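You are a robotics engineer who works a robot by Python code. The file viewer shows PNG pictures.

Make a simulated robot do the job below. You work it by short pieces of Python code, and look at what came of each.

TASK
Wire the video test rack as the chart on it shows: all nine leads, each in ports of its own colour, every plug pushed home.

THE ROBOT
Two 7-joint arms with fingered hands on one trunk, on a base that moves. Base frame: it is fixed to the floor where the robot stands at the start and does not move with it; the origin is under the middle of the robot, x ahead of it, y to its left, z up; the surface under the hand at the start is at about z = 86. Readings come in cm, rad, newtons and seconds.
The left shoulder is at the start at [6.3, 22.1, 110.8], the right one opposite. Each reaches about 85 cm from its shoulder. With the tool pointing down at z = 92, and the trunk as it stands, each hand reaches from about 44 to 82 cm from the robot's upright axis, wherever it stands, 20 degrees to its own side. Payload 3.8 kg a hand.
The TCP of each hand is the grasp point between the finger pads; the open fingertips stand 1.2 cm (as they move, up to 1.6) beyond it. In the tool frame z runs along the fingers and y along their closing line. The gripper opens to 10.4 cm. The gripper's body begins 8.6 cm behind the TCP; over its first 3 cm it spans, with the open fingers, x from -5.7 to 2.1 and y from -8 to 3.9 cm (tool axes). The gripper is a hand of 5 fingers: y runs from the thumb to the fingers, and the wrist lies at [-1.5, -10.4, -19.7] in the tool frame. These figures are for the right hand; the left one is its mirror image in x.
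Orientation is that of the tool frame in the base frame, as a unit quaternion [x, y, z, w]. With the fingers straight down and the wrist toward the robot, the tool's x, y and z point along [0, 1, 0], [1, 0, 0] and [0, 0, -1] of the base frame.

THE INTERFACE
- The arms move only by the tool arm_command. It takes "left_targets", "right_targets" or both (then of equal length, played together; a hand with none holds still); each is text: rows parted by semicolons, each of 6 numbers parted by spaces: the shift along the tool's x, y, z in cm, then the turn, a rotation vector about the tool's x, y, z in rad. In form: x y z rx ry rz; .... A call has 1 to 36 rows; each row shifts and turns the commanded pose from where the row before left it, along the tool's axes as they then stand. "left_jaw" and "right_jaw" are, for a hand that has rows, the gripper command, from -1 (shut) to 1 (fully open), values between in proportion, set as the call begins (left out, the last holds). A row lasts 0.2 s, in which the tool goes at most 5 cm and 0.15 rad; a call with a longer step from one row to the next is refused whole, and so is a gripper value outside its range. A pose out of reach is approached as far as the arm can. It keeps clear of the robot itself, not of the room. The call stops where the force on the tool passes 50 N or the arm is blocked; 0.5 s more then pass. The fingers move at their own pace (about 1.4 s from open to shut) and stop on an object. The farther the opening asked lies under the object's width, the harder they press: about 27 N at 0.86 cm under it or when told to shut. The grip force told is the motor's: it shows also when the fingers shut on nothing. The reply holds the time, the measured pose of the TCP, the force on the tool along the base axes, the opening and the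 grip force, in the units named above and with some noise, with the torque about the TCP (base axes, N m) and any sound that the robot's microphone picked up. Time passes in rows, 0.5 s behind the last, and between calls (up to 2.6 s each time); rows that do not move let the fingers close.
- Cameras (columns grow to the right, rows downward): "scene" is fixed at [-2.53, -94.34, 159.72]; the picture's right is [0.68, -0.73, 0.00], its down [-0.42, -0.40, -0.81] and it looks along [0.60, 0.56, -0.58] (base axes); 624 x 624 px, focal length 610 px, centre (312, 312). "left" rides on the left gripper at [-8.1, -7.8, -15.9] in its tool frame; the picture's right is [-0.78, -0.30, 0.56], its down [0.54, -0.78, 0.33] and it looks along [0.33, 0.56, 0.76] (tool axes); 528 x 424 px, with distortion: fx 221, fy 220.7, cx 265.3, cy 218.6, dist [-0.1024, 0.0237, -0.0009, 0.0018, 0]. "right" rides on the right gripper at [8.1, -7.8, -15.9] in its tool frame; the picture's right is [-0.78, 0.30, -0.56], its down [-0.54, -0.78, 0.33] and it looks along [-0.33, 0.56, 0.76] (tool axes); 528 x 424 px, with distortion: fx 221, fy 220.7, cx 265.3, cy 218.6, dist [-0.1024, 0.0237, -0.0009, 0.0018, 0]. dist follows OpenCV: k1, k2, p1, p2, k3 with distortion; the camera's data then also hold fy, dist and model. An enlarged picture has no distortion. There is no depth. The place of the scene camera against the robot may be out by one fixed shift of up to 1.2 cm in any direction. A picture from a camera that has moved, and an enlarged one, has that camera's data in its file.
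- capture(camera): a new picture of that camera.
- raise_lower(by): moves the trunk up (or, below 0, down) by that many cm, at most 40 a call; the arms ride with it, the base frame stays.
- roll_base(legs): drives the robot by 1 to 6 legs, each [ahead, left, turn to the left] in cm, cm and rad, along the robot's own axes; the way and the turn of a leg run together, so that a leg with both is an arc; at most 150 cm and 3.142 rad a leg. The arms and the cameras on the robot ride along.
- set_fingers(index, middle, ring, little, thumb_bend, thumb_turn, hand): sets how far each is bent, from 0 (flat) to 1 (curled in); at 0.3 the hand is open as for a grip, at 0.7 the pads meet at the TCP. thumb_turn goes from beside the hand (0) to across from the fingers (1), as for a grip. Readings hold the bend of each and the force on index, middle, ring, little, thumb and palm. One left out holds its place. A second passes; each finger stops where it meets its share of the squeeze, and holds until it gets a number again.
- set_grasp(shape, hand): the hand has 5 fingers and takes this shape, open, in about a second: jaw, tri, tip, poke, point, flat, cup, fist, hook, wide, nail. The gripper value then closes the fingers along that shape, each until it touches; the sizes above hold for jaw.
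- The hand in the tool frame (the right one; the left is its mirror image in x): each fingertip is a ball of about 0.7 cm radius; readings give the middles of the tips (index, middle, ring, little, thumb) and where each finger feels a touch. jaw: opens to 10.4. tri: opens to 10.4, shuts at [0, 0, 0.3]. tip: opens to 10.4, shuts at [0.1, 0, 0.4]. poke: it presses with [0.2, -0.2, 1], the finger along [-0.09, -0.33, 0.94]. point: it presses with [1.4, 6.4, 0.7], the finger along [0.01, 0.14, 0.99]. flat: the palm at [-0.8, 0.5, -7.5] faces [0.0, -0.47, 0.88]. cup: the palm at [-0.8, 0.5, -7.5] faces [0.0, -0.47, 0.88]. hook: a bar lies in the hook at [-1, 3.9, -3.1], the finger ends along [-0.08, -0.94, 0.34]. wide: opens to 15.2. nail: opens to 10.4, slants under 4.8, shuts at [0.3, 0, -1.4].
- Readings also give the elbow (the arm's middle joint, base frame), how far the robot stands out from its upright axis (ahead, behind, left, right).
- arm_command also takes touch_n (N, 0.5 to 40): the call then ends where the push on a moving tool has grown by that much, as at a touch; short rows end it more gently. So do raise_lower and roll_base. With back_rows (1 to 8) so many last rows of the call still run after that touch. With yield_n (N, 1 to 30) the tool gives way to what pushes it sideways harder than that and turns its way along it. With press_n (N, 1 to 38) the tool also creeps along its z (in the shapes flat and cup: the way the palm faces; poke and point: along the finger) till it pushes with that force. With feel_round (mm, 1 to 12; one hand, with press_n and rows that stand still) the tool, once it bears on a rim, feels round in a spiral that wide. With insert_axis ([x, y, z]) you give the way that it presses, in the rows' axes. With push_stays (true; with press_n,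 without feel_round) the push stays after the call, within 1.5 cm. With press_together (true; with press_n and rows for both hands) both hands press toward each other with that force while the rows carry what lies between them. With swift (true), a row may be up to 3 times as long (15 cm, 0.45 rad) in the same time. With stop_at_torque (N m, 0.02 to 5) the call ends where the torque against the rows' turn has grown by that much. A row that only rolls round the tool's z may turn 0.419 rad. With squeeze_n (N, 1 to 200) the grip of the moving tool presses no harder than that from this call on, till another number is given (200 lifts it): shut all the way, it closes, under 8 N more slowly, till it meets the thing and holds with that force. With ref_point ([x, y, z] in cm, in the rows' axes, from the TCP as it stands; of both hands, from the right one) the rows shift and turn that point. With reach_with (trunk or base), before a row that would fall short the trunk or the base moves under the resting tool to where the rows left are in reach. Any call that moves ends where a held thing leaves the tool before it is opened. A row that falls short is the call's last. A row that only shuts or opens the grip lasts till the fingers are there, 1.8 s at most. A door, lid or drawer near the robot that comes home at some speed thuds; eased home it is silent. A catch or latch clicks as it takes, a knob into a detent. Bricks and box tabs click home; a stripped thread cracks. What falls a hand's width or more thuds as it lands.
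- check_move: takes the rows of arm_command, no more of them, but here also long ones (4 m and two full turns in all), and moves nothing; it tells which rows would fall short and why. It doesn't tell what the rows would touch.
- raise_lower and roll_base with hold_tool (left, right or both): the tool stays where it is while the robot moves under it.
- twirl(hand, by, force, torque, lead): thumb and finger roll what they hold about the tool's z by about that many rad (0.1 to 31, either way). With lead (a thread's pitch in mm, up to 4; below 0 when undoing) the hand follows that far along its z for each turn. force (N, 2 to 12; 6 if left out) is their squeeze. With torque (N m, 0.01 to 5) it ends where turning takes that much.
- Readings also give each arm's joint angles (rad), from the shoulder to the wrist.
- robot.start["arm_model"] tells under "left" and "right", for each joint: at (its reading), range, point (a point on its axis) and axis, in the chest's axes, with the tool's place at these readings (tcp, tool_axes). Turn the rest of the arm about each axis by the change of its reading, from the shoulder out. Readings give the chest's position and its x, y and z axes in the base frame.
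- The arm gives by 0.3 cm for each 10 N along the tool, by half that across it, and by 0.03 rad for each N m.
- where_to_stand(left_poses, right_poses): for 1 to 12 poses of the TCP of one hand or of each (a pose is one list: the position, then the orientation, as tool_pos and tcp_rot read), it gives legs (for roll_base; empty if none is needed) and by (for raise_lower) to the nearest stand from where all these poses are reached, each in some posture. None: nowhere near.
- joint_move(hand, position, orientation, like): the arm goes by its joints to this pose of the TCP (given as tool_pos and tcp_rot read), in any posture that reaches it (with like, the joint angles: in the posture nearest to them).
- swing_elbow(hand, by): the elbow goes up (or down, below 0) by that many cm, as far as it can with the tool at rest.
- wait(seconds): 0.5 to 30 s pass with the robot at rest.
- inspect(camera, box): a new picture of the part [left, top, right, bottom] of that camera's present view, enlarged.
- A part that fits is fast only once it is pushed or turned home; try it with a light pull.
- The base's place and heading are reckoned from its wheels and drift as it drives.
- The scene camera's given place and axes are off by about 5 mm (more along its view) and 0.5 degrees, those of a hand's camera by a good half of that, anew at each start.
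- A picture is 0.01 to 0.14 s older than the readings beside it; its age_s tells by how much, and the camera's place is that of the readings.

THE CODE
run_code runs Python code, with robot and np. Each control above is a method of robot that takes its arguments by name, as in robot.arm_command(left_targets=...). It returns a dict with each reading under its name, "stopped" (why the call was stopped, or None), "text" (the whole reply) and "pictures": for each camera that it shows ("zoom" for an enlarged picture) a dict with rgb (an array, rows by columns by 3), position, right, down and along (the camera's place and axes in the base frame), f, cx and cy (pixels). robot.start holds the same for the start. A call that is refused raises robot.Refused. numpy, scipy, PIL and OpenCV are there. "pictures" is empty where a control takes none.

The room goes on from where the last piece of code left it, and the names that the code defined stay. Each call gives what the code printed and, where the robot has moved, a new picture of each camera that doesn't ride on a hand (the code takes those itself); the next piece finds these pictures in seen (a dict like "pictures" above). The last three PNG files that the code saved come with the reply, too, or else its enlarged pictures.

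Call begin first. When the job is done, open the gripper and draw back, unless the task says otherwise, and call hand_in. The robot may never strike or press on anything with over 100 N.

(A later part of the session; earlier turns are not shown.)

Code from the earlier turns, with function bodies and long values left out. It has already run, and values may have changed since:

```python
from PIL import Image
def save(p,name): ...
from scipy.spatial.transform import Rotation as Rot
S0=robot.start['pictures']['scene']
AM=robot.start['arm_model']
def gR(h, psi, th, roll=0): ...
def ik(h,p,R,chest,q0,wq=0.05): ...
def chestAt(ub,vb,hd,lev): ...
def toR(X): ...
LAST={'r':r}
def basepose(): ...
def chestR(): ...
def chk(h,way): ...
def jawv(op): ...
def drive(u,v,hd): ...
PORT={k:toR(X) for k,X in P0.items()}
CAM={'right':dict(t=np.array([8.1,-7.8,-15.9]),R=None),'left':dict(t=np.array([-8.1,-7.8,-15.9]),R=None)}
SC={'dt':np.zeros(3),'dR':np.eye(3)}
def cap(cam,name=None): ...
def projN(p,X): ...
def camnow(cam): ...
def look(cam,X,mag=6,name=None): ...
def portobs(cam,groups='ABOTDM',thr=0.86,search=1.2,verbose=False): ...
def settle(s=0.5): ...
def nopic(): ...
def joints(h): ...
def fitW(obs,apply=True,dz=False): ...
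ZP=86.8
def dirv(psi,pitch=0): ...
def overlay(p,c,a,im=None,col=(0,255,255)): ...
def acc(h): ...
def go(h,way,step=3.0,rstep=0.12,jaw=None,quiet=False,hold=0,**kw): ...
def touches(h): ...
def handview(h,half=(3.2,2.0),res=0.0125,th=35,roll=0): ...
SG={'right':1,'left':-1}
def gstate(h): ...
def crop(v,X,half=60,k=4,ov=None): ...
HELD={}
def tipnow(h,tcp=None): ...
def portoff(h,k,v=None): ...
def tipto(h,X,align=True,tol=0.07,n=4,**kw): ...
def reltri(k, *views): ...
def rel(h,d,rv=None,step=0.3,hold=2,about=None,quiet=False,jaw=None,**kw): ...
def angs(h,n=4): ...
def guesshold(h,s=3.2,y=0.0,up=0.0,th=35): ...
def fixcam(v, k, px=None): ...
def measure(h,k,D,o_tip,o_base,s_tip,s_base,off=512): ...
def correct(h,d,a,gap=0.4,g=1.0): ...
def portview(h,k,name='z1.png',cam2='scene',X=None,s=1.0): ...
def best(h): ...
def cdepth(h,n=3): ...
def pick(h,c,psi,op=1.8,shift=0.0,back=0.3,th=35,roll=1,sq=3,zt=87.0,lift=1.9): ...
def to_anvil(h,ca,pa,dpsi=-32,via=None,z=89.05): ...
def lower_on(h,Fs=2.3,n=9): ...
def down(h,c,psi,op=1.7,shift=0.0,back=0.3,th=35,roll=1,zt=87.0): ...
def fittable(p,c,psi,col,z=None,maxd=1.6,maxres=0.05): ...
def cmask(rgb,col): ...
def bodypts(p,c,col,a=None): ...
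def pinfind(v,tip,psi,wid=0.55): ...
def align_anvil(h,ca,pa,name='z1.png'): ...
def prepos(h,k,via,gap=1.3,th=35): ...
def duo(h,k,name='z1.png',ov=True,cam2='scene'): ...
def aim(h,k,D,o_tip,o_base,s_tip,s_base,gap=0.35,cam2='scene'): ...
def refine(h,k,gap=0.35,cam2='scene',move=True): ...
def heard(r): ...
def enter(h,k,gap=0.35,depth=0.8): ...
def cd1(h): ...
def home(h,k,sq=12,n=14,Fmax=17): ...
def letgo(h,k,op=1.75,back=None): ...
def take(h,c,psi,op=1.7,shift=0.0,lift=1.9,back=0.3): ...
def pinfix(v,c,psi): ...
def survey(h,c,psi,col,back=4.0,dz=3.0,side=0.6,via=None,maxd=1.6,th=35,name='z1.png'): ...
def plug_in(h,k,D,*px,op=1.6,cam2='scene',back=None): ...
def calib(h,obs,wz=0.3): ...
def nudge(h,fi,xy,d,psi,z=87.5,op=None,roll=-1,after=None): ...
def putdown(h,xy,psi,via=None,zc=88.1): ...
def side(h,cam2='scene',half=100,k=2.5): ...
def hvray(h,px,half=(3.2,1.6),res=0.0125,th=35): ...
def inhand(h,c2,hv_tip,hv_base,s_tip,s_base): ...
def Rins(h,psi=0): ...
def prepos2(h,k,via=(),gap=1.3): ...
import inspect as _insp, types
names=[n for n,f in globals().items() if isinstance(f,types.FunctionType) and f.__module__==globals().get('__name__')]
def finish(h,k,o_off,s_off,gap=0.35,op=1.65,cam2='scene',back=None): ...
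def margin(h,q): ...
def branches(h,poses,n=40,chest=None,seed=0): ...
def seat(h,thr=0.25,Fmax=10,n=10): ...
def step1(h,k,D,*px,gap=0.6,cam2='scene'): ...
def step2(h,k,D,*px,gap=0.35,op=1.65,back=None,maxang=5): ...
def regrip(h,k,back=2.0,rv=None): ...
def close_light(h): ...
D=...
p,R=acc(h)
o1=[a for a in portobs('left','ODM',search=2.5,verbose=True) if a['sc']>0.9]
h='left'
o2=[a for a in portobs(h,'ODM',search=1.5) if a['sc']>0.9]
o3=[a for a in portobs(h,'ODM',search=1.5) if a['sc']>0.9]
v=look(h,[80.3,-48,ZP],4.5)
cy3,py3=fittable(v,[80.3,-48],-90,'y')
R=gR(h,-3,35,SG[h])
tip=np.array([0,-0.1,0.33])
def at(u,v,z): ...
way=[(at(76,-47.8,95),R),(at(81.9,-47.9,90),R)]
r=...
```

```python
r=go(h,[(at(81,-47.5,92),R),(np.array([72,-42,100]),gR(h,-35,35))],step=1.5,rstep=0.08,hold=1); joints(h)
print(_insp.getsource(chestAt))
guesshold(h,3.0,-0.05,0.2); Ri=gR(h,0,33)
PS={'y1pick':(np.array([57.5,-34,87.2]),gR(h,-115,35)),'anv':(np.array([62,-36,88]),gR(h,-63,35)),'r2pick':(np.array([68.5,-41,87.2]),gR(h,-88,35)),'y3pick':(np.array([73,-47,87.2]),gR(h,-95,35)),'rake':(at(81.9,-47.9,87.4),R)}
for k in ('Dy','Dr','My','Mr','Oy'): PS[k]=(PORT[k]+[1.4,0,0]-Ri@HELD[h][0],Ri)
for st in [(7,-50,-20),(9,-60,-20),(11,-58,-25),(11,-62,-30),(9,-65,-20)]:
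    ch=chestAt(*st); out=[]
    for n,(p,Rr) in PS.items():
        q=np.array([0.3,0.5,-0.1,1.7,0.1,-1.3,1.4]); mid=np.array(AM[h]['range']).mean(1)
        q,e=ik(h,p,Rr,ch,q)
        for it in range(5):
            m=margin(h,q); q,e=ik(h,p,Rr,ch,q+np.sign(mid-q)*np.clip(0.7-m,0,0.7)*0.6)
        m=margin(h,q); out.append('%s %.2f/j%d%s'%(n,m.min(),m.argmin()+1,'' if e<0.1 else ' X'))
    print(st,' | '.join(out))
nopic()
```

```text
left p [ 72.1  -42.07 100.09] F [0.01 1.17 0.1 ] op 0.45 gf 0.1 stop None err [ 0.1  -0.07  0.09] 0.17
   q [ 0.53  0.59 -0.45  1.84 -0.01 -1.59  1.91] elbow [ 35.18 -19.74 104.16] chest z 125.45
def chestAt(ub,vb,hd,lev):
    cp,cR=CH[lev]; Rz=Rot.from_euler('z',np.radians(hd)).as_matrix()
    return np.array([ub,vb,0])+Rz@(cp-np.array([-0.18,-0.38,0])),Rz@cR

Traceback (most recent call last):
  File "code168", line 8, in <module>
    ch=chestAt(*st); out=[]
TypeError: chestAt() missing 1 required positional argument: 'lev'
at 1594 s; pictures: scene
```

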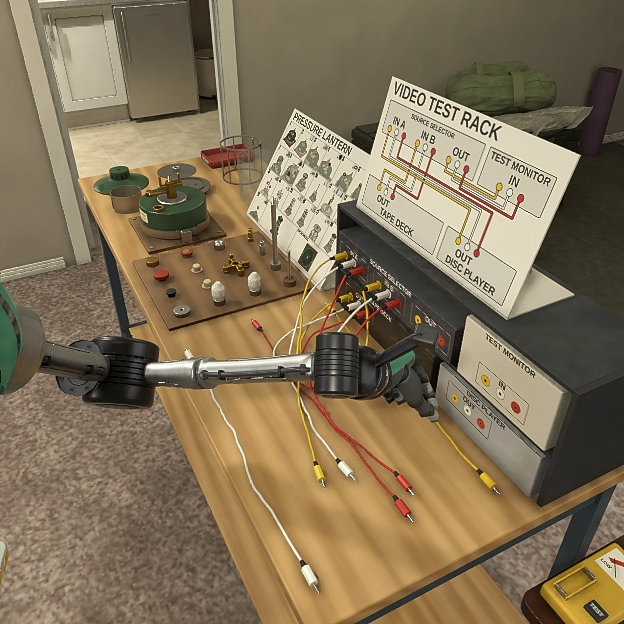

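```python
def chestFor(u,v,hd):
    cp,cR=chestR(); u0,v0,h0=basepose(); Rz=Rot.from_euler('z',np.radians(hd-h0)).as_matrix()
    return np.array([u,v,0])+Rz@(cp-np.array([u0,v0,0])),Rz@cR
def standtable(h,PS,stands):
    for st in stands:
        ch=chestFor(*st); out=[]
        for n,(p,Rr) in PS.items():
            q=np.array([0.3,0.5,-0.1,1.7,0.1,-1.3,1.4]); mid=np.array(AM[h]['range']).mean(1)
            q,e=ik(h,p,Rr,ch,q)
            for it in range(5):
                m=margin(h,q); q,e=ik(h,p,Rr,ch,q+np.sign(mid-q)*np.clip(0.7-m,0,0.7)*0.6)
            m=margin(h,q); out.append('%s %.2f/j%d%s'%(n,m.min(),m.argmin()+1,'' if e<0.1 else ' X'))
        print(st,' | '.join(out))
print(basepose())
standtable(h,PS,[(7,-50,-20),(9,-60,-20),(11,-56,-25),(11,-62,-30),(9,-65,-20),(7,-56,-35)])
```

```text
(np.float64(7.443823860727889), np.float64(-49.50832424358594), np.float64(-20.278608180808515))
(7, -50, -20) y1pick 0.71/j6 | anv 0.47/j4 | r2pick 0.89/j4 | y3pick 0.83/j2 | rake 0.16/j4 X | Dy 0.53/j6 | Dr 0.47/j2 | My 0.36/j6 | Mr 0.39/j6 | Oy 0.46/j6
(9, -60, -20) y1pick 0.63/j6 | anv 0.47/j4 | r2pick 0.87/j4 | y3pick 0.91/j2 | rake 0.52/j2 | Dy 0.55/j6 | Dr 0.50/j6 | My 0.36/j6 | Mr 0.32/j6 | Oy 0.52/j6
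(11, -56, -25) y1pick 0.69/j1 | anv 0.33/j4 | r2pick 0.70/j4 | y3pick 0.91/j4 | rake 0.48/j6 | Dy 0.45/j6 | Dr 0.41/j6 | My 0.29/j6 | Mr 0.24/j6 | Oy 0.41/j6
(11, -62, -30) y1pick 0.57/j6 | anv 0.37/j4 | r2pick 0.72/j4 | y3pick 0.89/j4 | rake 0.49/j6 | Dy 0.49/j6 | Dr 0.43/j6 | My 0.29/j6 | Mr 0.27/j6 | Oy 0.49/j6
(9, -65, -20) y1pick 0.55/j6 | anv 0.53/j4 | r2pick 0.91/j2 | y3pick 0.94/j2 | rake 0.61/j6 | Dy 0.60/j6 | Dr 0.54/j6 | My 0.40/j6 | Mr 0.35/j6 | Oy 0.60/j6
(7, -56, -35) y1pick 0.61/j6 | anv 0.37/j4 | r2pick 0.75/j4 | y3pick 0.96/j4 | rake 0.50/j6 | Dy 0.47/j6 | Dr 0.42/j6 | My 0.30/j6 | Mr 0.26/j6 | Oy 0.45/j6
at 1594 s; pictures: none, as the robot has not moved
```

```python
go('left',[(np.array([66,-26,108.]),gR('left',-65,35))],step=2.5,rstep=0.1,hold=1)
go('right',[(np.array([46,-85,114.]),gR('right',45,35))],step=2.5,rstep=0.1,hold=1); joints('right')
drive(8,-62,-20); settle(0.6)
o1=[a for a in portobs(h,'ODM',search=2.0) if a['sc']>0.9]; fitW(o1)
go(h,[(np.array([72,-40,99.]),gR(h,-40,35))],step=2.5,rstep=0.1,hold=4); joints(h)
o2=[a for a in portobs(h,'ODM',search=1.5) if a['sc']>0.9]
go(h,[(np.array([75.5,-46,95.]),gR(h,-10,35))],step=2.5,rstep=0.1,hold=4); joints(h)
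o3=[a for a in portobs(h,'DM',search=1.5) if a['sc']>0.9]
fitW(o1+o2+o3); print(len(o1),len(o2),len(o3))
v=look(h,[80.1,-48,ZP],4.5); cy3,py3=fittable(v,[80.1,-48],-93,'y'); Image.fromarray(overlay(v,cy3,dirv(py3))).save('z2.png')
cap('right','z1.png')
```

```text
left p [ 65.8  -25.8  108.07] F [-0.35  0.09  0.8 ] op 0.45 gf 0.1 stop None err [-0.2   0.2   0.07] 0.13
right p [ 45.91 -84.98 114.01] F [-0.98  0.07  0.2 ] op 1.59 gf 0.1 stop None err [-0.09  0.02  0.01] 0.14
   q [ 0.49  0.46  0.01  2.25  0.59 -1.74  1.03] elbow [ 10.19 -87.59 102.82] chest z 125.26
base [  7.74 -61.96 -20.28] None [] [52.2, 36.3, 54.5, 41.9]
fitW n 5 shift [-0.05 -0.02  0.  ] yaw -0.1 rms 0.021
left p [ 72.13 -40.02  98.99] F [-0.05 -0.44  0.5 ] op 0.45 gf 0.0 stop None err [ 0.13 -0.02 -0.01] 0.1
   q [ 0.09  0.91 -0.02  1.96  0.29 -1.29  1.77] elbow [ 28.92 -21.88 107.4 ] chest z 125.36
left p [ 75.32 -45.96  95.05] F [ 0.83 -0.23  1.1 ] op 0.45 gf 0.1 stop None err [-0.18  0.04  0.05] 0.14
   q [ 0.53  0.52 -0.39  1.6  -0.2  -1.68  2.15] elbow [ 35.95 -34.48 103.34] chest z 125.34
fitW n 16 shift [ 0.05 -0.03  0.  ] yaw -0.47 rms 0.068
5 7 4
plug y [ 80.11 -47.81  86.8 ] psi -91.2 res 0.010
at 1605 s; pictures: scene, z2.png, z1.png
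```

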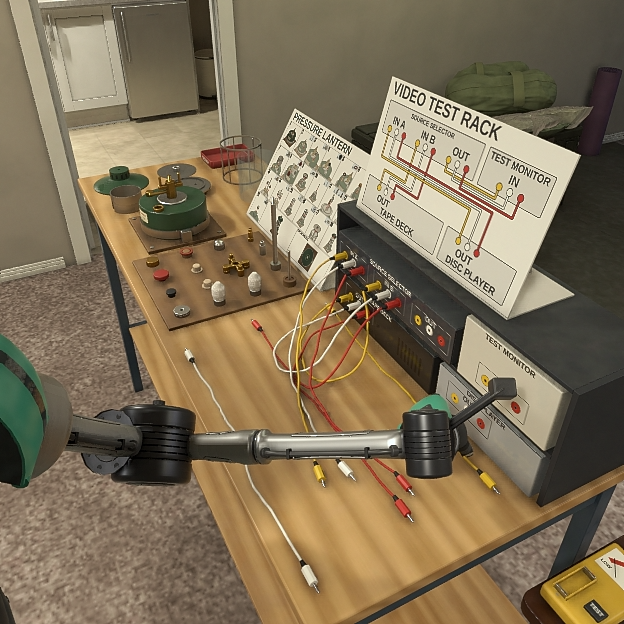

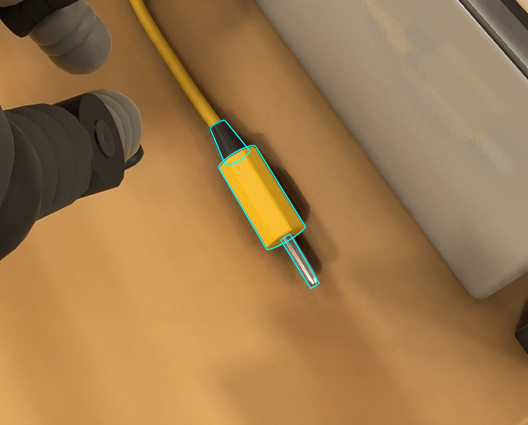

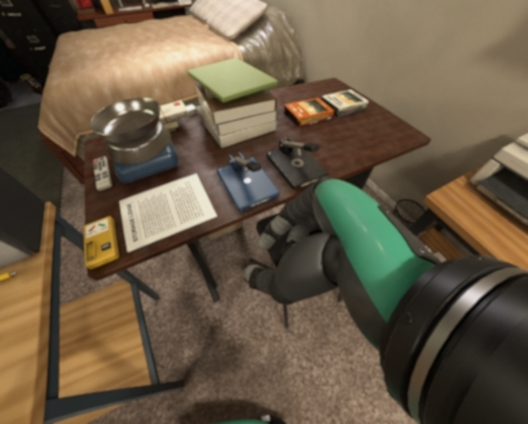

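```python
R=gR(h,-2,35,SG[h])
r=go(h,[(at(81.9,-47.7,90),R)],step=0.6,touch_n=3,hold=2); joints(h)
if not r['stopped']:
    r=go(h,[(at(81.9,-47.7,87.5),R)],step=0.3,touch_n=2.5,hold=2); print(gstate(h),touches(h))
    if not r['stopped'] and acc(h)[0][2]<87.75:
        r=go(h,[(at(74.2,-47.4,87.5),R)],step=0.4,touch_n=3,hold=2); print(gstate(h),touches(h))
        rel(h,[0.7,0,0.1],step=0.3); rel(h,[0.5,0,3.5],step=0.7)
look(h,[74,-47,87],3,'z1.png')
```

```text
left p [ 81.6  -47.65  90.15] F [-0.68  0.39 -0.9 ] op 0.45 gf 0.1 stop None err [-0.11 -0.06  0.15] 0.37
   q [ 0.77  0.33 -0.44  1.04 -0.3  -1.5   2.28] elbow [ 39.38 -41.66 106.06] chest z 125.34
left p [ 81.74 -47.68  87.37] F [-0.22  0.02 -0.4 ] op 0.45 gf 0.1 stop None err [ 0.03 -0.09 -0.13] 0.24
op 0.45 gf 0.1 f [0.0, 0.1, 0.0, 0.0, 0.1, 0.0] tips [-0.08  0.97  0.41] [-0.02 -0.91  0.31] dist 1.88 ang [] []
left p [ 74.12 -47.04  87.6 ] F [-0.78 -0.5   0.  ] op 0.45 gf 0.0 stop None err [0.1  0.25 0.1 ] 0.13
op 0.45 gf 0.0 f [0.0, 0.0, 0.0, 0.0, 0.0, 0.0] tips [-0.08  0.97  0.41] [-0.02 -0.91  0.31] dist 1.88 ang [] []
   [ 74.92 -47.06  87.72] F [0.2  0.61 0.8 ] 0.1 0.0
   [ 75.37 -47.06  91.24] F [ 0.17  0.7  -0.2 ] 0.0 0.0
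at 1619 s; pictures: scene, z1.png
```

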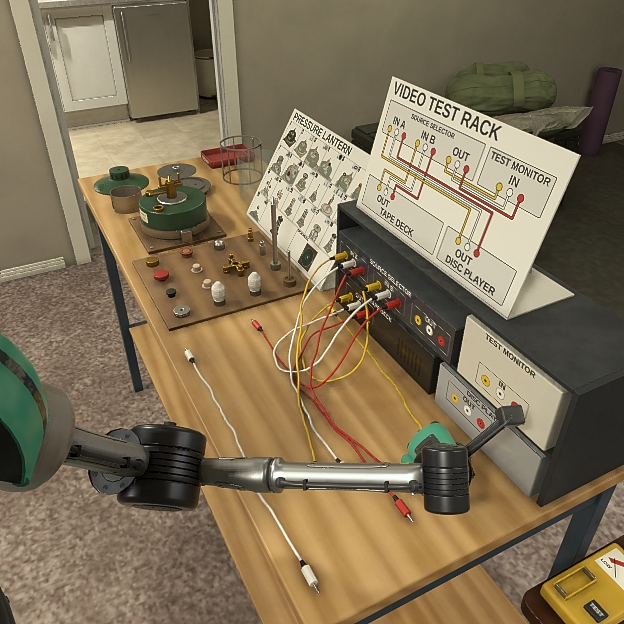

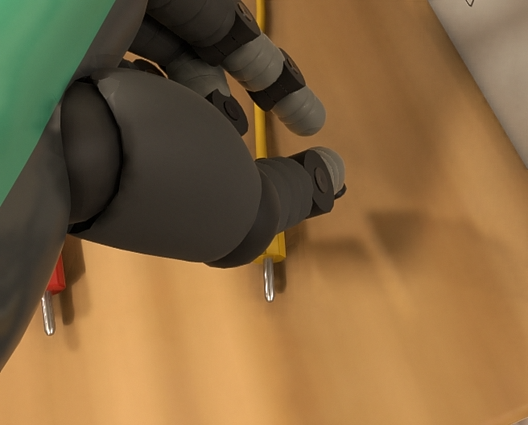

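```python
go(h,[(np.array([70,-42,98.]),gR(h,-45,35)),(np.array([62,-32,97.]),gR(h,-90,35))],step=2,rstep=0.1,jaw=jawv(1.7),hold=1); joints(h)
for psi_,th_,C in [(100,40,(58,-80,110)),(105,45,(60,-80,109)),(95,45,(60,-80,109))]:
    Rr=gR('right',psi_,th_); p=np.array(C,float)-Rr@CAM['right']['t']; q,e=ik('right',p,Rr,chestR(),np.array(LAST['r']['right_joint angles']))
    d=(Rr@CAM['right']['R']).T@(PORT['Dw']-np.array(C)); d2=(Rr@CAM['right']['R']).T@(PORT['Mw']-np.array(C))
    print(psi_,th_,p,q,round(e,2),'px',265+221*d[0]/d[2],218+221*d[1]/d[2],'M',265+221*d2[0]/d2[2],218+221*d2[1]/d2[2])
v=look('scene',[66,-42,87],3,'z1.png')
```

```text
left p [ 62.27 -32.07  96.94] F [-0.26  0.12 -0.4 ] op 1.57 gf 0.1 stop None err [ 0.27 -0.07 -0.06] 0.36
   q [-0.7   1.01  0.73  1.81  1.63 -0.82  0.22] elbow [ 18.92 -15.41 113.78] chest z 125.49
100 40 [ 65.43 -74.38  92.2 ] [ 0.8  -0.14 -0.23  0.91  0.84 -1.16 -0.14] 0.0 px 137.04677022647954 105.24984705399771 M 133.22129684980868 56.805774719937205
105 45 [ 66.51 -72.27  91.64] [ 0.99 -0.23 -0.05  0.51  0.87 -1.15 -0.38] 0.0 px 163.56475217053776 114.03682010197511 M 158.85969552112635 67.28849921299721
95 45 [ 67.76 -73.52  91.64] [ 0.85 -0.19 -0.15  0.74  0.85 -1.06 -0.16] 0.0 px 121.11378127538734 131.98674721213615 M 109.8654650578867 84.32595475485144
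at 1623 s; pictures: scene, z1.png
```

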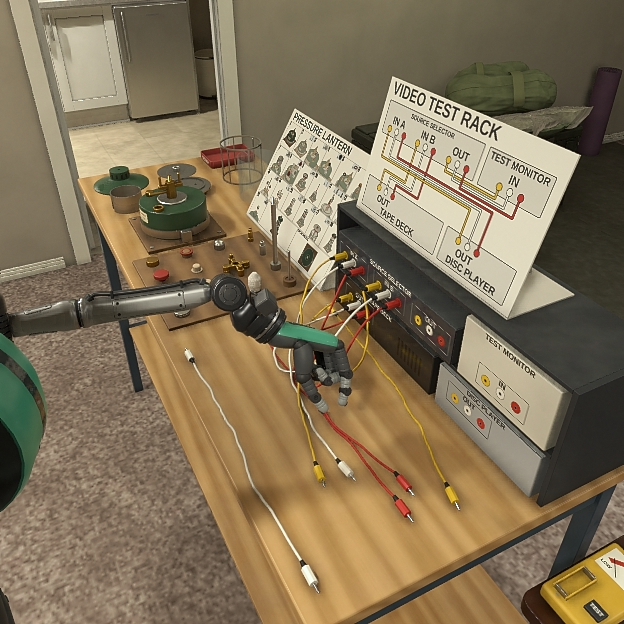

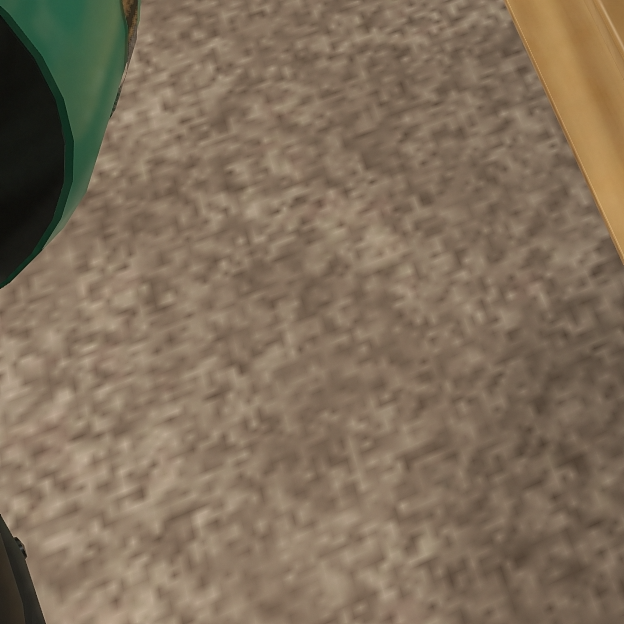

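```python
c_=camnow('scene'); print({a:b for a,b in c_.items() if a!='rgb'}); print(projN(c_,[66,-42,87]))
```

```text
{'position': array([  45.88,   -9.75, -178.33]), 'right': array([-0.55,  0.62, -0.56]), 'down': array([-0.83, -0.45,  0.33]), 'along': array([-0.05,  0.65,  0.76]), 'f': 609.9, 'cx': 312.0, 'cy': 312.0, 'age_s': 0.043, 'cam': 'scene'}
[-294.14  596.54]
at 1623 s; pictures: none, as the robot has not moved
```

```python
sv=D[3]; raw=np.array(S0['position'],float); tgt=sv['position']-SC['dt']
yaw_=np.arctan2(raw[1],raw[0])-np.arctan2(tgt[1],tgt[0]); print(np.degrees(yaw_),np.linalg.norm(raw),np.linalg.norm(tgt),raw[2],tgt[2])
Rr=Rot.from_euler('z',yaw_).as_matrix(); RR_KEEP=Rr.copy()
print(camnow('scene')['position'],sv['position'])
o=portobs('scene','ODM',verbose=True)
v=look('scene',[66,-42,87],3,'z1.png')
src={n:_insp.getsource(f) for n,f in globals().items() if isinstance(f,types.FunctionType) and f.__module__==globals().get('__name__')}
G=set()
for n in src:
    f=globals()[n]
    def names(co):
        s=set(co.co_names)
        for c_ in co.co_consts:
            if hasattr(c_,'co_names'): s|=names(c_)
        return s
    G|={x for x in names(f.__code__) if x in globals() and not callable(globals()[x]) and not isinstance(globals()[x],types.ModuleType)}
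print(sorted(G))
```

```text
-19.959999999999994 185.51796382021877 185.51796382021874 159.72 159.71999999999997
[ 29.07 -88.54 160.63] [ 29.07 -88.54 160.63]
Oy [ 0.    0.01 -0.  ] 0.97
Ow [0. 0. 0.] 0.95
Or [ 0.  0. -0.] 0.98
Dy [ 0.    0.03 -0.  ] 0.97
Dw [ 0.    0.02 -0.01] 0.75
Dr [ 0.    0.02 -0.  ] 0.98
My [ 0.   -0.01 -0.  ] 0.95
Mw [ 0.   -0.02 -0.  ] 0.82
Mr [ 0.   -0.02 -0.  ] 0.96
['AM', 'ANG', 'CAM', 'CH', 'DT', 'HELD', 'KEYS', 'KNOWN', 'LAST', 'PINCH', 'PORT', 'PV', 'R', 'RB', 'Rr', 'S0', 'SC', 'SG', 'T', 'TIP', 'TPL', 'U0', 'UP', 'W', 'Z', 'ZC', 'ZP', 'robot', 'tip', 'x']
at 1623 s; pictures: z1.png
```

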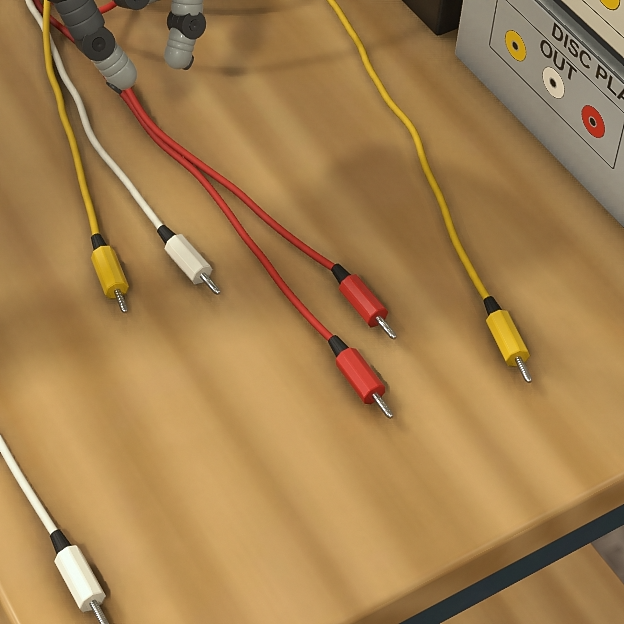

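```python
Rc=gR('right',100,40); pc=np.array([58,-80,110.])-Rc@CAM['right']['t']
way=[(np.array([56,-84,104.]),gR('right',75,38)),(pc+[0,0,4],Rc),(pc,Rc)]
print(chk('right',way))
r=go('right',way,step=2,rstep=0.08,hold=4); joints('right')
cap('right','z1.png'); v=look('right',PORT['Dw'],6,'z2.png')
o=portobs('right','DM',verbose=True)
```

```text
every row is in reach
right fingertips at the last pose, as now bent (base frame): [[37.8, -93.0, 92.0], [35.1, -96.5, 95.3], [34.5, -98.2, 94.9], [34.2, -99.4, 94.7], [34.6, -92.4, 92.0]]
right p [ 65.4  -74.16  92.32] F [0.63 0.02 0.5 ] op 1.59 gf 0.1 stop None err [-0.03  0.22  0.11] 0.24
   q [ 0.87  0.04 -0.59  0.92  1.17 -1.02 -0.03] elbow [ 24.68 -91.24 106.76] chest z 125.28
Dy [ 0.    0.67 -0.22] 0.95
Dw [ 0.    0.59 -0.19] 0.85
Dr [ 0.    0.52 -0.17] 0.96
My [ 0.    0.51 -0.13] 0.95
Mw [ 0.    0.45 -0.12] 0.88
Mr [ 0.    0.38 -0.1 ] 0.95
at 1628 s; pictures: scene, z1.png, z2.png
```

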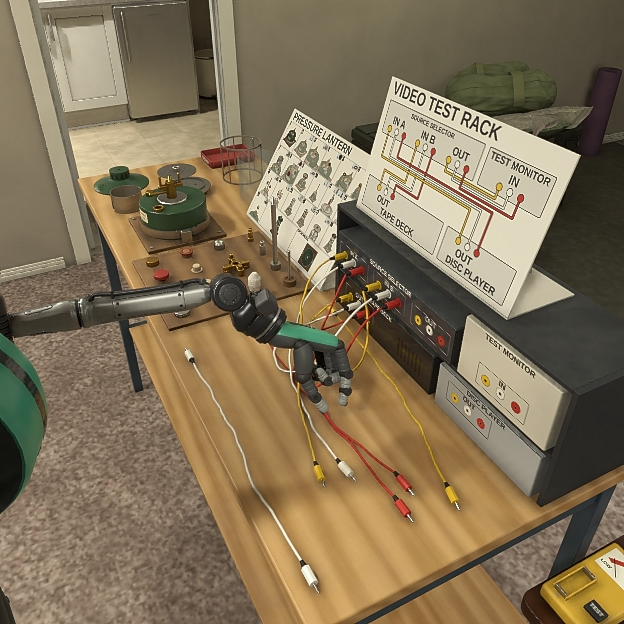

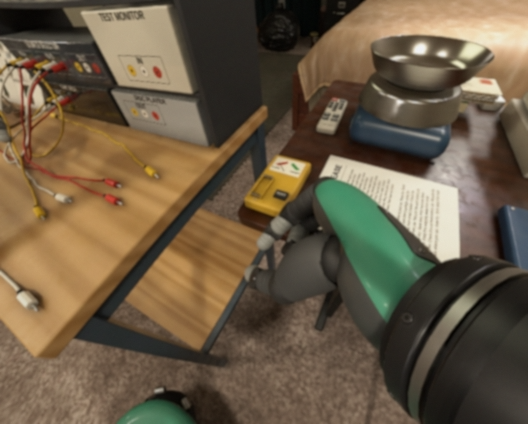

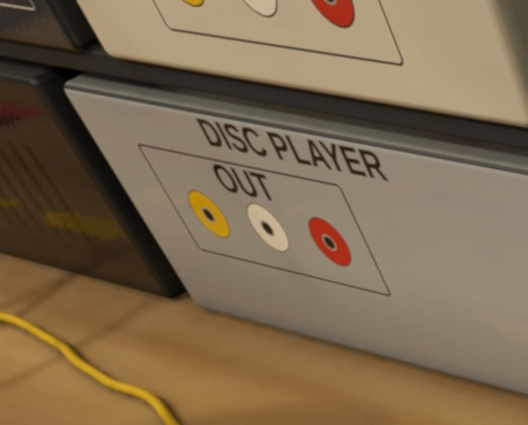

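```python
fitW(o1+o2+o3+[a for a in o if a['sc']>0.9])
o=portobs('right','D',verbose=True)
vs=look('scene',[60,-35,87],6); cs,ps_=fittable(vs,[57.8,-35],-110,'y'); cs2,ps2=fittable(vs,[62,-36],-90,'w')
try:
    c,psi=survey(h,cs[:2],ps_,'y',back=3.0,dz=4.0); joints(h)
    v=look(h,cs2,4.5); save(v,'z2.png'); ca,pa=fittable(v,cs2[:2],ps2,'w'); ca=pinfix(v,ca,pa)
    Image.fromarray(overlay(v,ca,dirv(pa))).save('z2.png'); print(c,psi,ca,pa)
except Exception as e: print('ERR',e)
```

```text
fitW n 20 shift [-0.05  0.04  0.  ] yaw -0.2 rms 0.1
Dy [ 0.    0.58 -0.18] 0.95
Dw [ 0.    0.48 -0.15] 0.85
Dr [ 0.    0.4  -0.11] 0.96
plug y [ 58.33 -34.97  86.8 ] psi -100.1 res 0.012
plug w [ 62.3  -36.09  86.8 ] psi -84.4 res 0.010
plug y [ 58.48 -35.3   86.8 ] psi -100.0 res 0.010
  pin says -0.01
   q [-0.65  0.91  0.63  1.71  1.77 -0.9  -0.15] elbow [ 17.42 -17.18 110.73] chest z 125.28
plug w [ 62.48 -36.61  86.8 ] psi -83.5 res 0.024
  pin says -0.26
[ 58.48 -35.29  86.8 ] -100.04215443504346 [ 62.45 -36.35  86.8 ] -83.4554196589534
at 1629 s; pictures: scene, z1.png, z2.png
```

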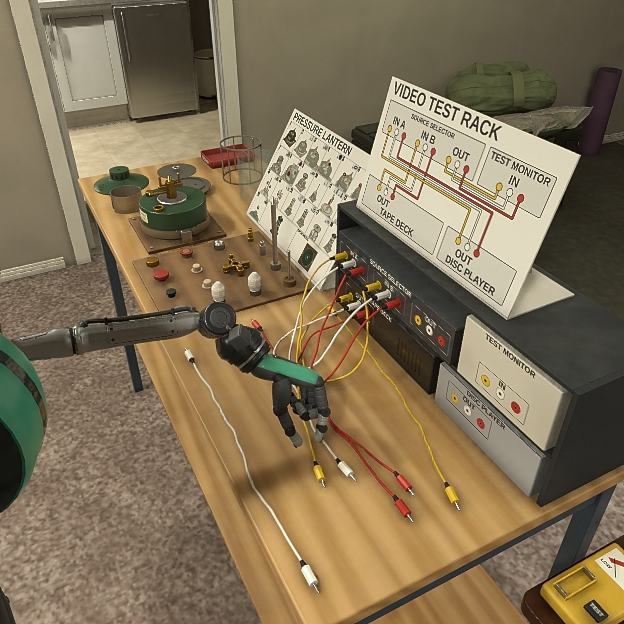

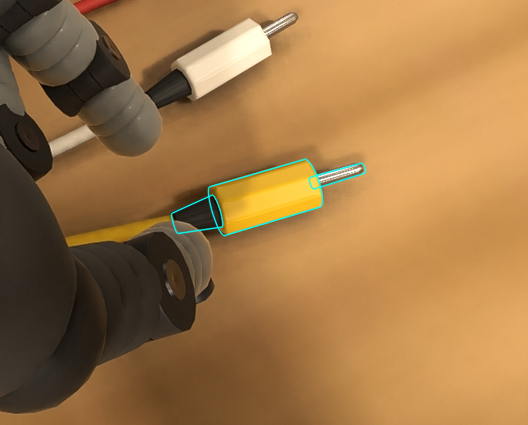

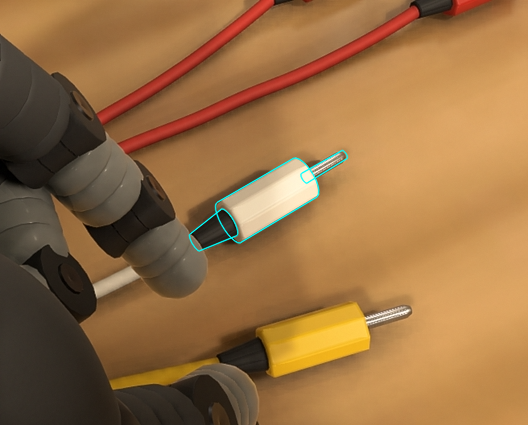

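```python
try:
    take(h,c,psi,op=1.7,back=0.3)
    im=to_anvil(h,ca,pa,dpsi=-24); align_anvil(h,ca,pa); cd=cdepth(h,2); print(gstate(h),cd); joints(h)
    if cd is not None and cd<0.6: seat(h,thr=0.27)
except Exception as e: print('ERR',e)
print(best(h)[0],gstate(h))
```

```text
down z 87.29 [-0.26  0.12  0.1 ] [0.1, 0.0, 0.0, 0.0, 0.9, 0.0]
 close 0.7 [-1.08  0.03  2.3 ] op 1.07 gf 3.2 f [1.6, 0.0, 0.0, 0.1, 4.0, 0.0] tips [-0.07  1.14  0.32] [-0.08 -1.35  0.35] dist 2.49 ang [17, 63] 0.5895575
 held op 1.04 gf 3.1 f [1.8, 0.1, 0.0, 0.0, 2.1, 0.0] tips [-0.07  1.14  0.32] [ 0.02 -1.28  0.31] dist 2.42 ang [15, 20] 0.47117
 over anvil [ 0.11 -0.06 -0.07] op 1.04 gf 2.7 f [2.0, 0.0, 0.1, 0.0, 1.9, 0.1] tips [-0.07  1.14  0.32] [ 0.06 -1.23  0.34] dist 2.37 ang [20, 15]
 anvil off [-0.   -0.05  0.  ]
op 1.04 gf 2.9 f [2.0, 0.1, 0.1, 0.0, 2.0, 0.0] tips [-0.07  1.14  0.32] [ 0.06 -1.23  0.34] dist 2.37 ang [14, 7] 0.39765249999999996
   q [-0.51  0.69  0.41  2.02  0.54 -0.78  1.19] elbow [ 15.69 -21.28 105.35] chest z 125.28
 on anvil i 3 z 88.30 [0.25 0.2  3.3 ] op 1.08 gf 3.0 f [3.0, 0.1, 0.0, 0.1, 3.0, 0.0] tips [-0.07  1.14  0.32] [-0.1  -1.28  0.33] dist 2.42 ang [13, 2]
   [-0.6   0.74  5.3 ] 3.7 0.34944
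   [ 0.58 -0.42  4.6 ] 3.6 0.3871116666666666
   [ 0.39 -0.18  4.6 ] 3.7 0.34397999999999995
   [ 0.89 -0.95  3.  ] 3.5 0.2206516666666667
 seated op 1.13 gf 2.9 f [2.5, 0.0, 0.1, 0.1, 2.3, 0.0] tips [-0.05  1.17  0.37] [-0.13 -1.29  0.25] dist 2.46 ang [1, 0] 0.24556
[ 62.44 -36.1   88.76] op 1.13 gf 3.0 f [2.3, 0.0, 0.0, 0.0, 2.3, 0.0] tips [-0.05  1.17  0.37] [-0.13 -1.29  0.25] dist 2.46 ang [0, 1]
at 1667 s; pictures: scene, z2.png, z1.png, z3.png
```

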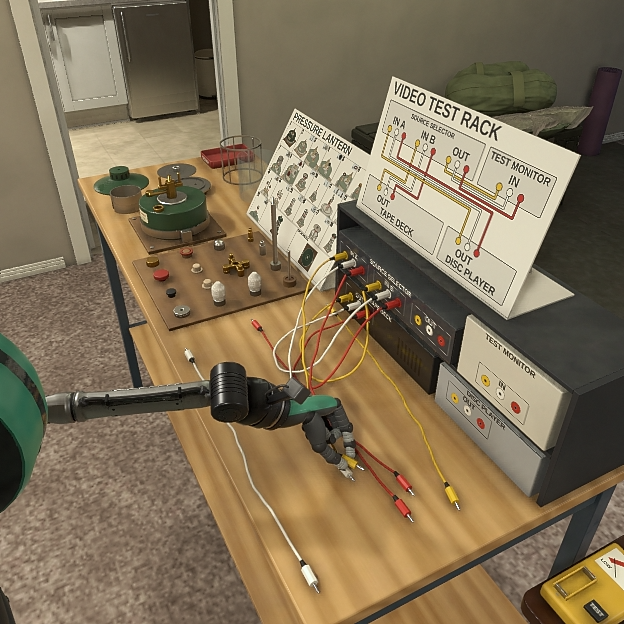

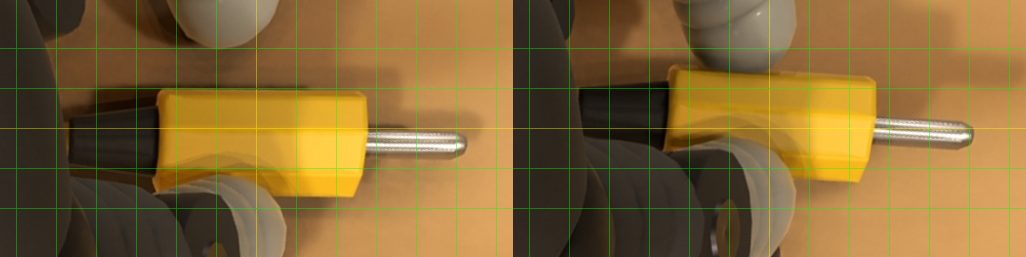

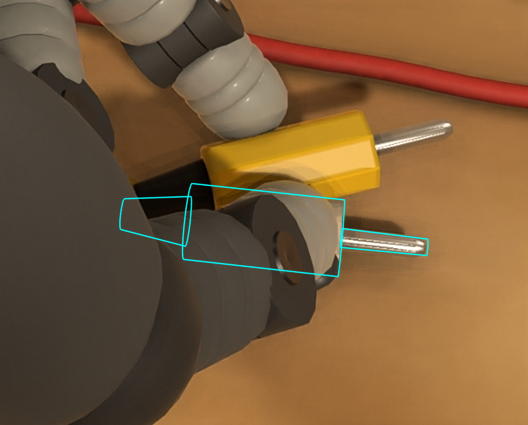

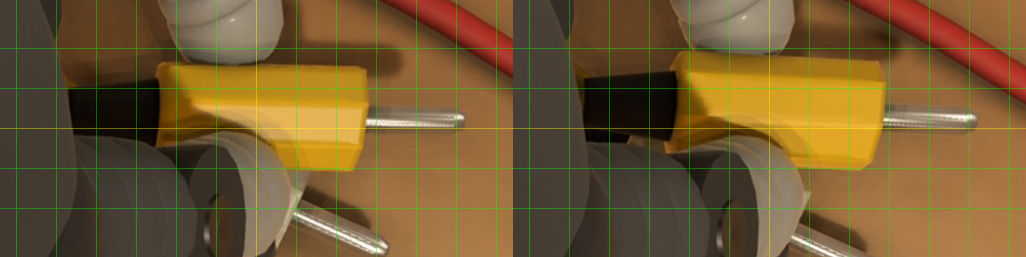

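```python
k='Dy'
p,R=acc(h)
r=go(h,[(p+[0,0.5,2.5],R),(np.array([64,-35.5,96]),gR(h,-55,35)),(np.array([71,-35.5,96.5]),gR(h,-32,35))],step=0.6,rstep=0.05,hold=2); print(gstate(h)); joints(h)
look('scene',[72,-20,92],2.2,'z2.png'); cap('right','z3.png')
Image.fromarray(np.hstack([handview(h,half=(3.2,1.6))])).save('z1.png')
```

```text
left p [ 70.98 -35.44  96.55] F [-0.14  0.37 -0.4 ] op 0.88 gf 3.5 stop None err [-0.02  0.06  0.05] 0.38
op 0.88 gf 3.5 f [2.4, 0.0, 0.0, 0.1, 2.4, 0.0] tips [-0.05  1.17  0.37] [ 0.04 -1.3   0.32] dist 2.47 ang [9, 1]
   q [-0.02  0.74  0.16  1.96  0.15 -1.29  1.71] elbow [ 25.9  -24.68 103.69] chest z 125.19
at 1673 s; pictures: scene, z2.png, z3.png, z1.png
```

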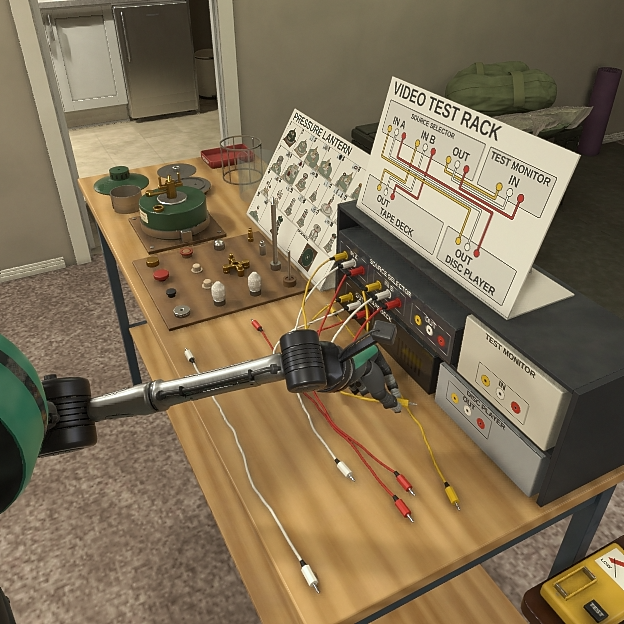

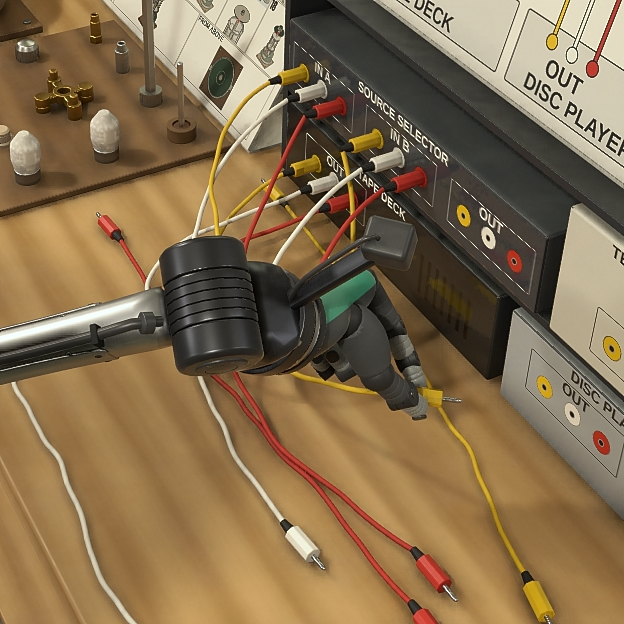

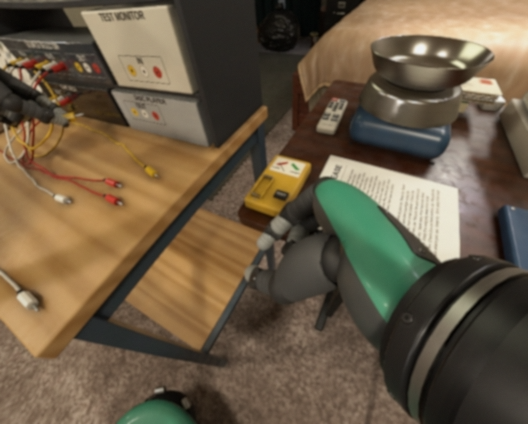

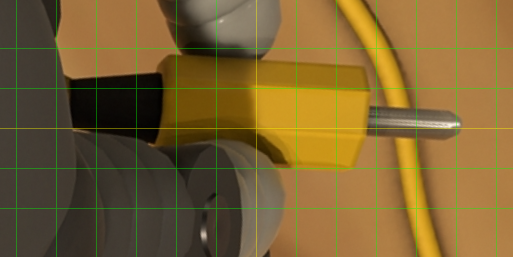

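```python
CAM2=['right']
def portview(h,k,name='z1.png',cam2=None,X=None,s=1.0):
    cam2=cam2 or CAM2[0]; X=PORT[k]-[1.6,0,0] if X is None else X
    v1=look(h,X,5); v2=look(cam2,X,6)
    c1=crop(v1,X,128,2); c2=crop(v2,X,85,3)
    im=np.zeros((512,1024,3),np.uint8); im[:,:512]=c1['rgb']; im[:510,512:1022]=c2['rgb']
    Image.fromarray(im).save(name); return c1,c2,v1,v2
prepos(h,k,via=[(np.array([75,-35,93.5]),gR(h,-12,35))],gap=1.4); joints(h)
D=duo(h,k,cam2='right'); cap('right','z2.png')
```

```text
left p [ 79.02 -34.45  91.  ] F [ 0.33  0.55 -0.1 ] op 0.88 gf 2.2 stop None err [-0.05 -0.06 -0.01] 0.36
op 0.88 gf 2.2 f [2.5, 0.0, 0.0, 0.0, 2.3, 0.1] tips [-0.05  1.17  0.37] [ 0.04 -1.3   0.32] dist 2.47 ang [9, 6]
   q [ 0.5   0.48 -0.12  1.34 -0.32 -1.47  2.08] elbow [ 35.52 -34.9  102.74] chest z 125.19
at 1677 s; pictures: scene, z1.png, z2.png
```

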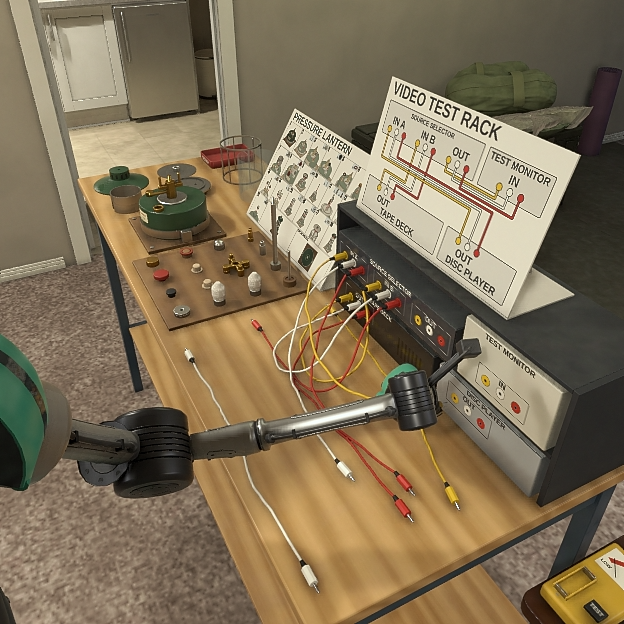

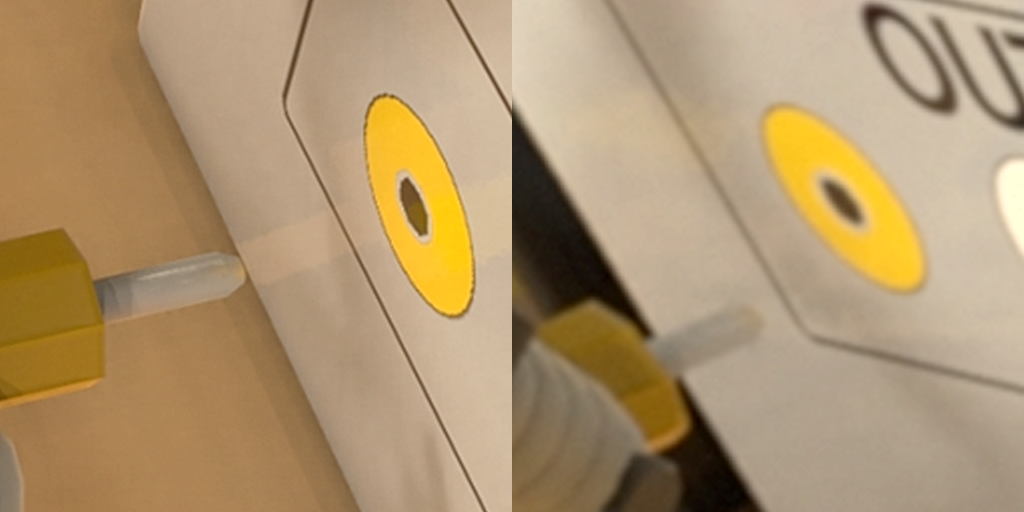

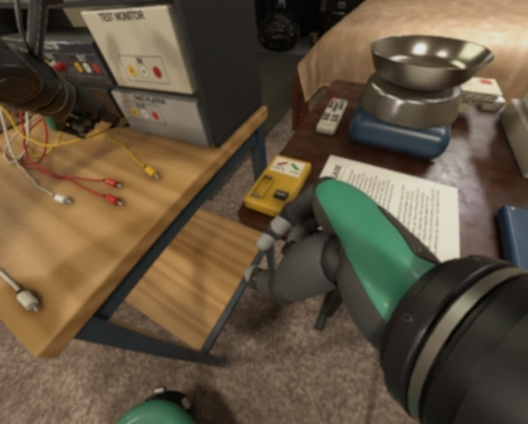

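```python
try:
    D=step1(h,k,D,(246,269),(100,301),(764,316),(658,362),cam2='right')
except Exception as e: print('ERR',e)
```

```text
tip-hole [-1.28  0.12 -0.53] miss 0.01 yaw -1.8 pitch -5.6 camfix [-0.01  0.01 -0.  ] [ 0.24 -0.13  0.  ]
in tool (array([-2.47,  0.03,  2.42]), array([-0.76, -0.03,  0.65]))
   [ 79.81 -34.66  91.39] F [-0.43  0.59 -0.2 ] 2.4 2.3
op 0.88 gf 3.5 f [2.4, 0.0, 0.1, 0.0, 2.3, 0.0] tips [-0.05  1.17  0.37] [ 0.04 -1.3   0.32] dist 2.47 ang [3, 3]
   q [ 0.48  0.48 -0.15  1.34 -0.37 -1.43  2.2 ] elbow [ 35.16 -35.04 102.51] chest z 125.23
at 1678 s; pictures: scene, z1.png
```

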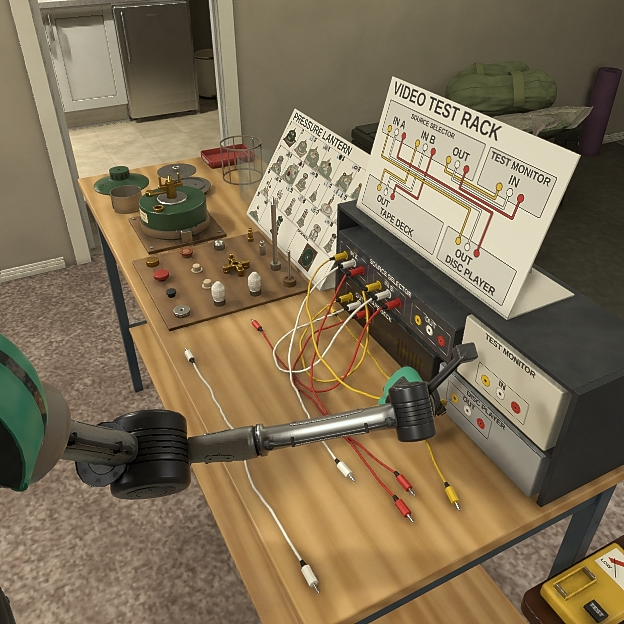

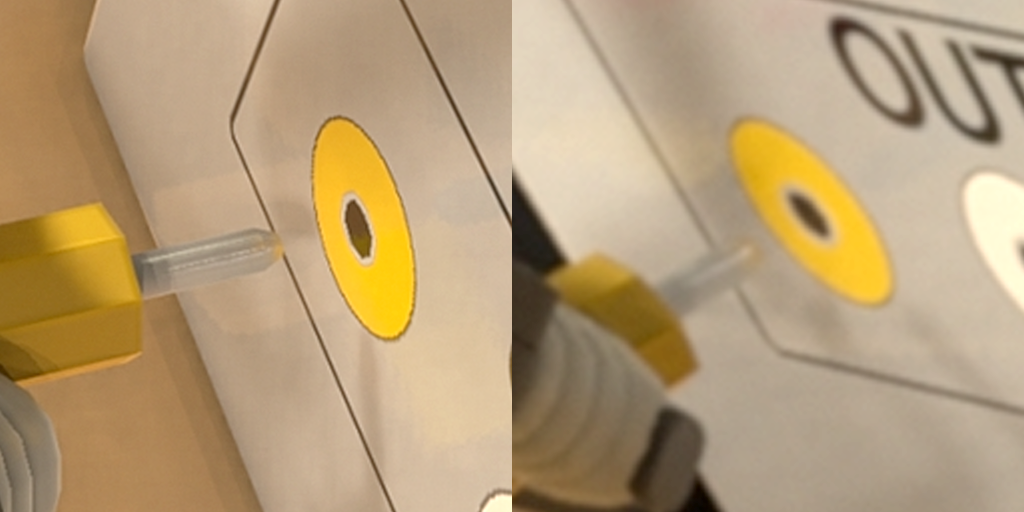

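```python
try:
    print(step2(h,k,D,(284,245),(136,277),(765,250),(668,301),op=1.7,maxang=6))
except Exception as e: print('ERR',e)
```

```text
tip-hole [-0.61  0.03 -0.07] miss 0.01 yaw 1.4 pitch -3.1 camfix [ 0.05 -0.07 -0.01] [ 0.24 -0.14 -0.01]
in tool (array([-2.5 , -0.02,  2.32]), array([-0.73, -0.01,  0.68]))
  depth -0.15 [0.28 0.1  0.2 ] 2.3 2.3
  depth 0.05 [-0.19  0.78 -0.1 ] 2.4 2.2
  depth 0.25 [-0.21 -0.29  0.1 ] 2.4 2.3
  depth 0.45 [-0.78 -0.19  0.2 ] 2.4 2.3
  depth 0.65 [-1.93  0.03  0.5 ] 5.5 5.4
  depth 0.80 [-3.51 -0.03  0.1 ] 5.7 5.1
op 0.95 gf 6.3 f [5.7, 0.1, 0.0, 0.1, 5.1, 0.0] tips [-0.05  1.17  0.37] [ 0.01 -1.11  0.31] dist 2.28 ang [6, 8] 0.29683499999999996
   [-3.03 -0.17  0.5 ] 10.4 9.7 0.33
   [-4.44  0.16 -0.6 ] 10.1 10.0 0.32
   [-6.4   0.28  0.8 ] 10.5 10.0 0.33
   [-7.2   0.41  0.6 ] 10.5 10.4 0.39
   [-10.57  -0.84  -0.3 ] 10.2 10.2 0.37
   [-10.85  -0.95  -1.4 ] 10.0 9.8 0.32
   [-10.51  -0.71   0.5 ] 9.3 9.9 0.39
   [-10.24  -0.29   1.  ] 9.4 9.7 0.4
   [-1.25  1.35  5.2 ] 5.3 4.0 0.36
NO SNAP
False
at 1706 s; pictures: scene, z2.png
```

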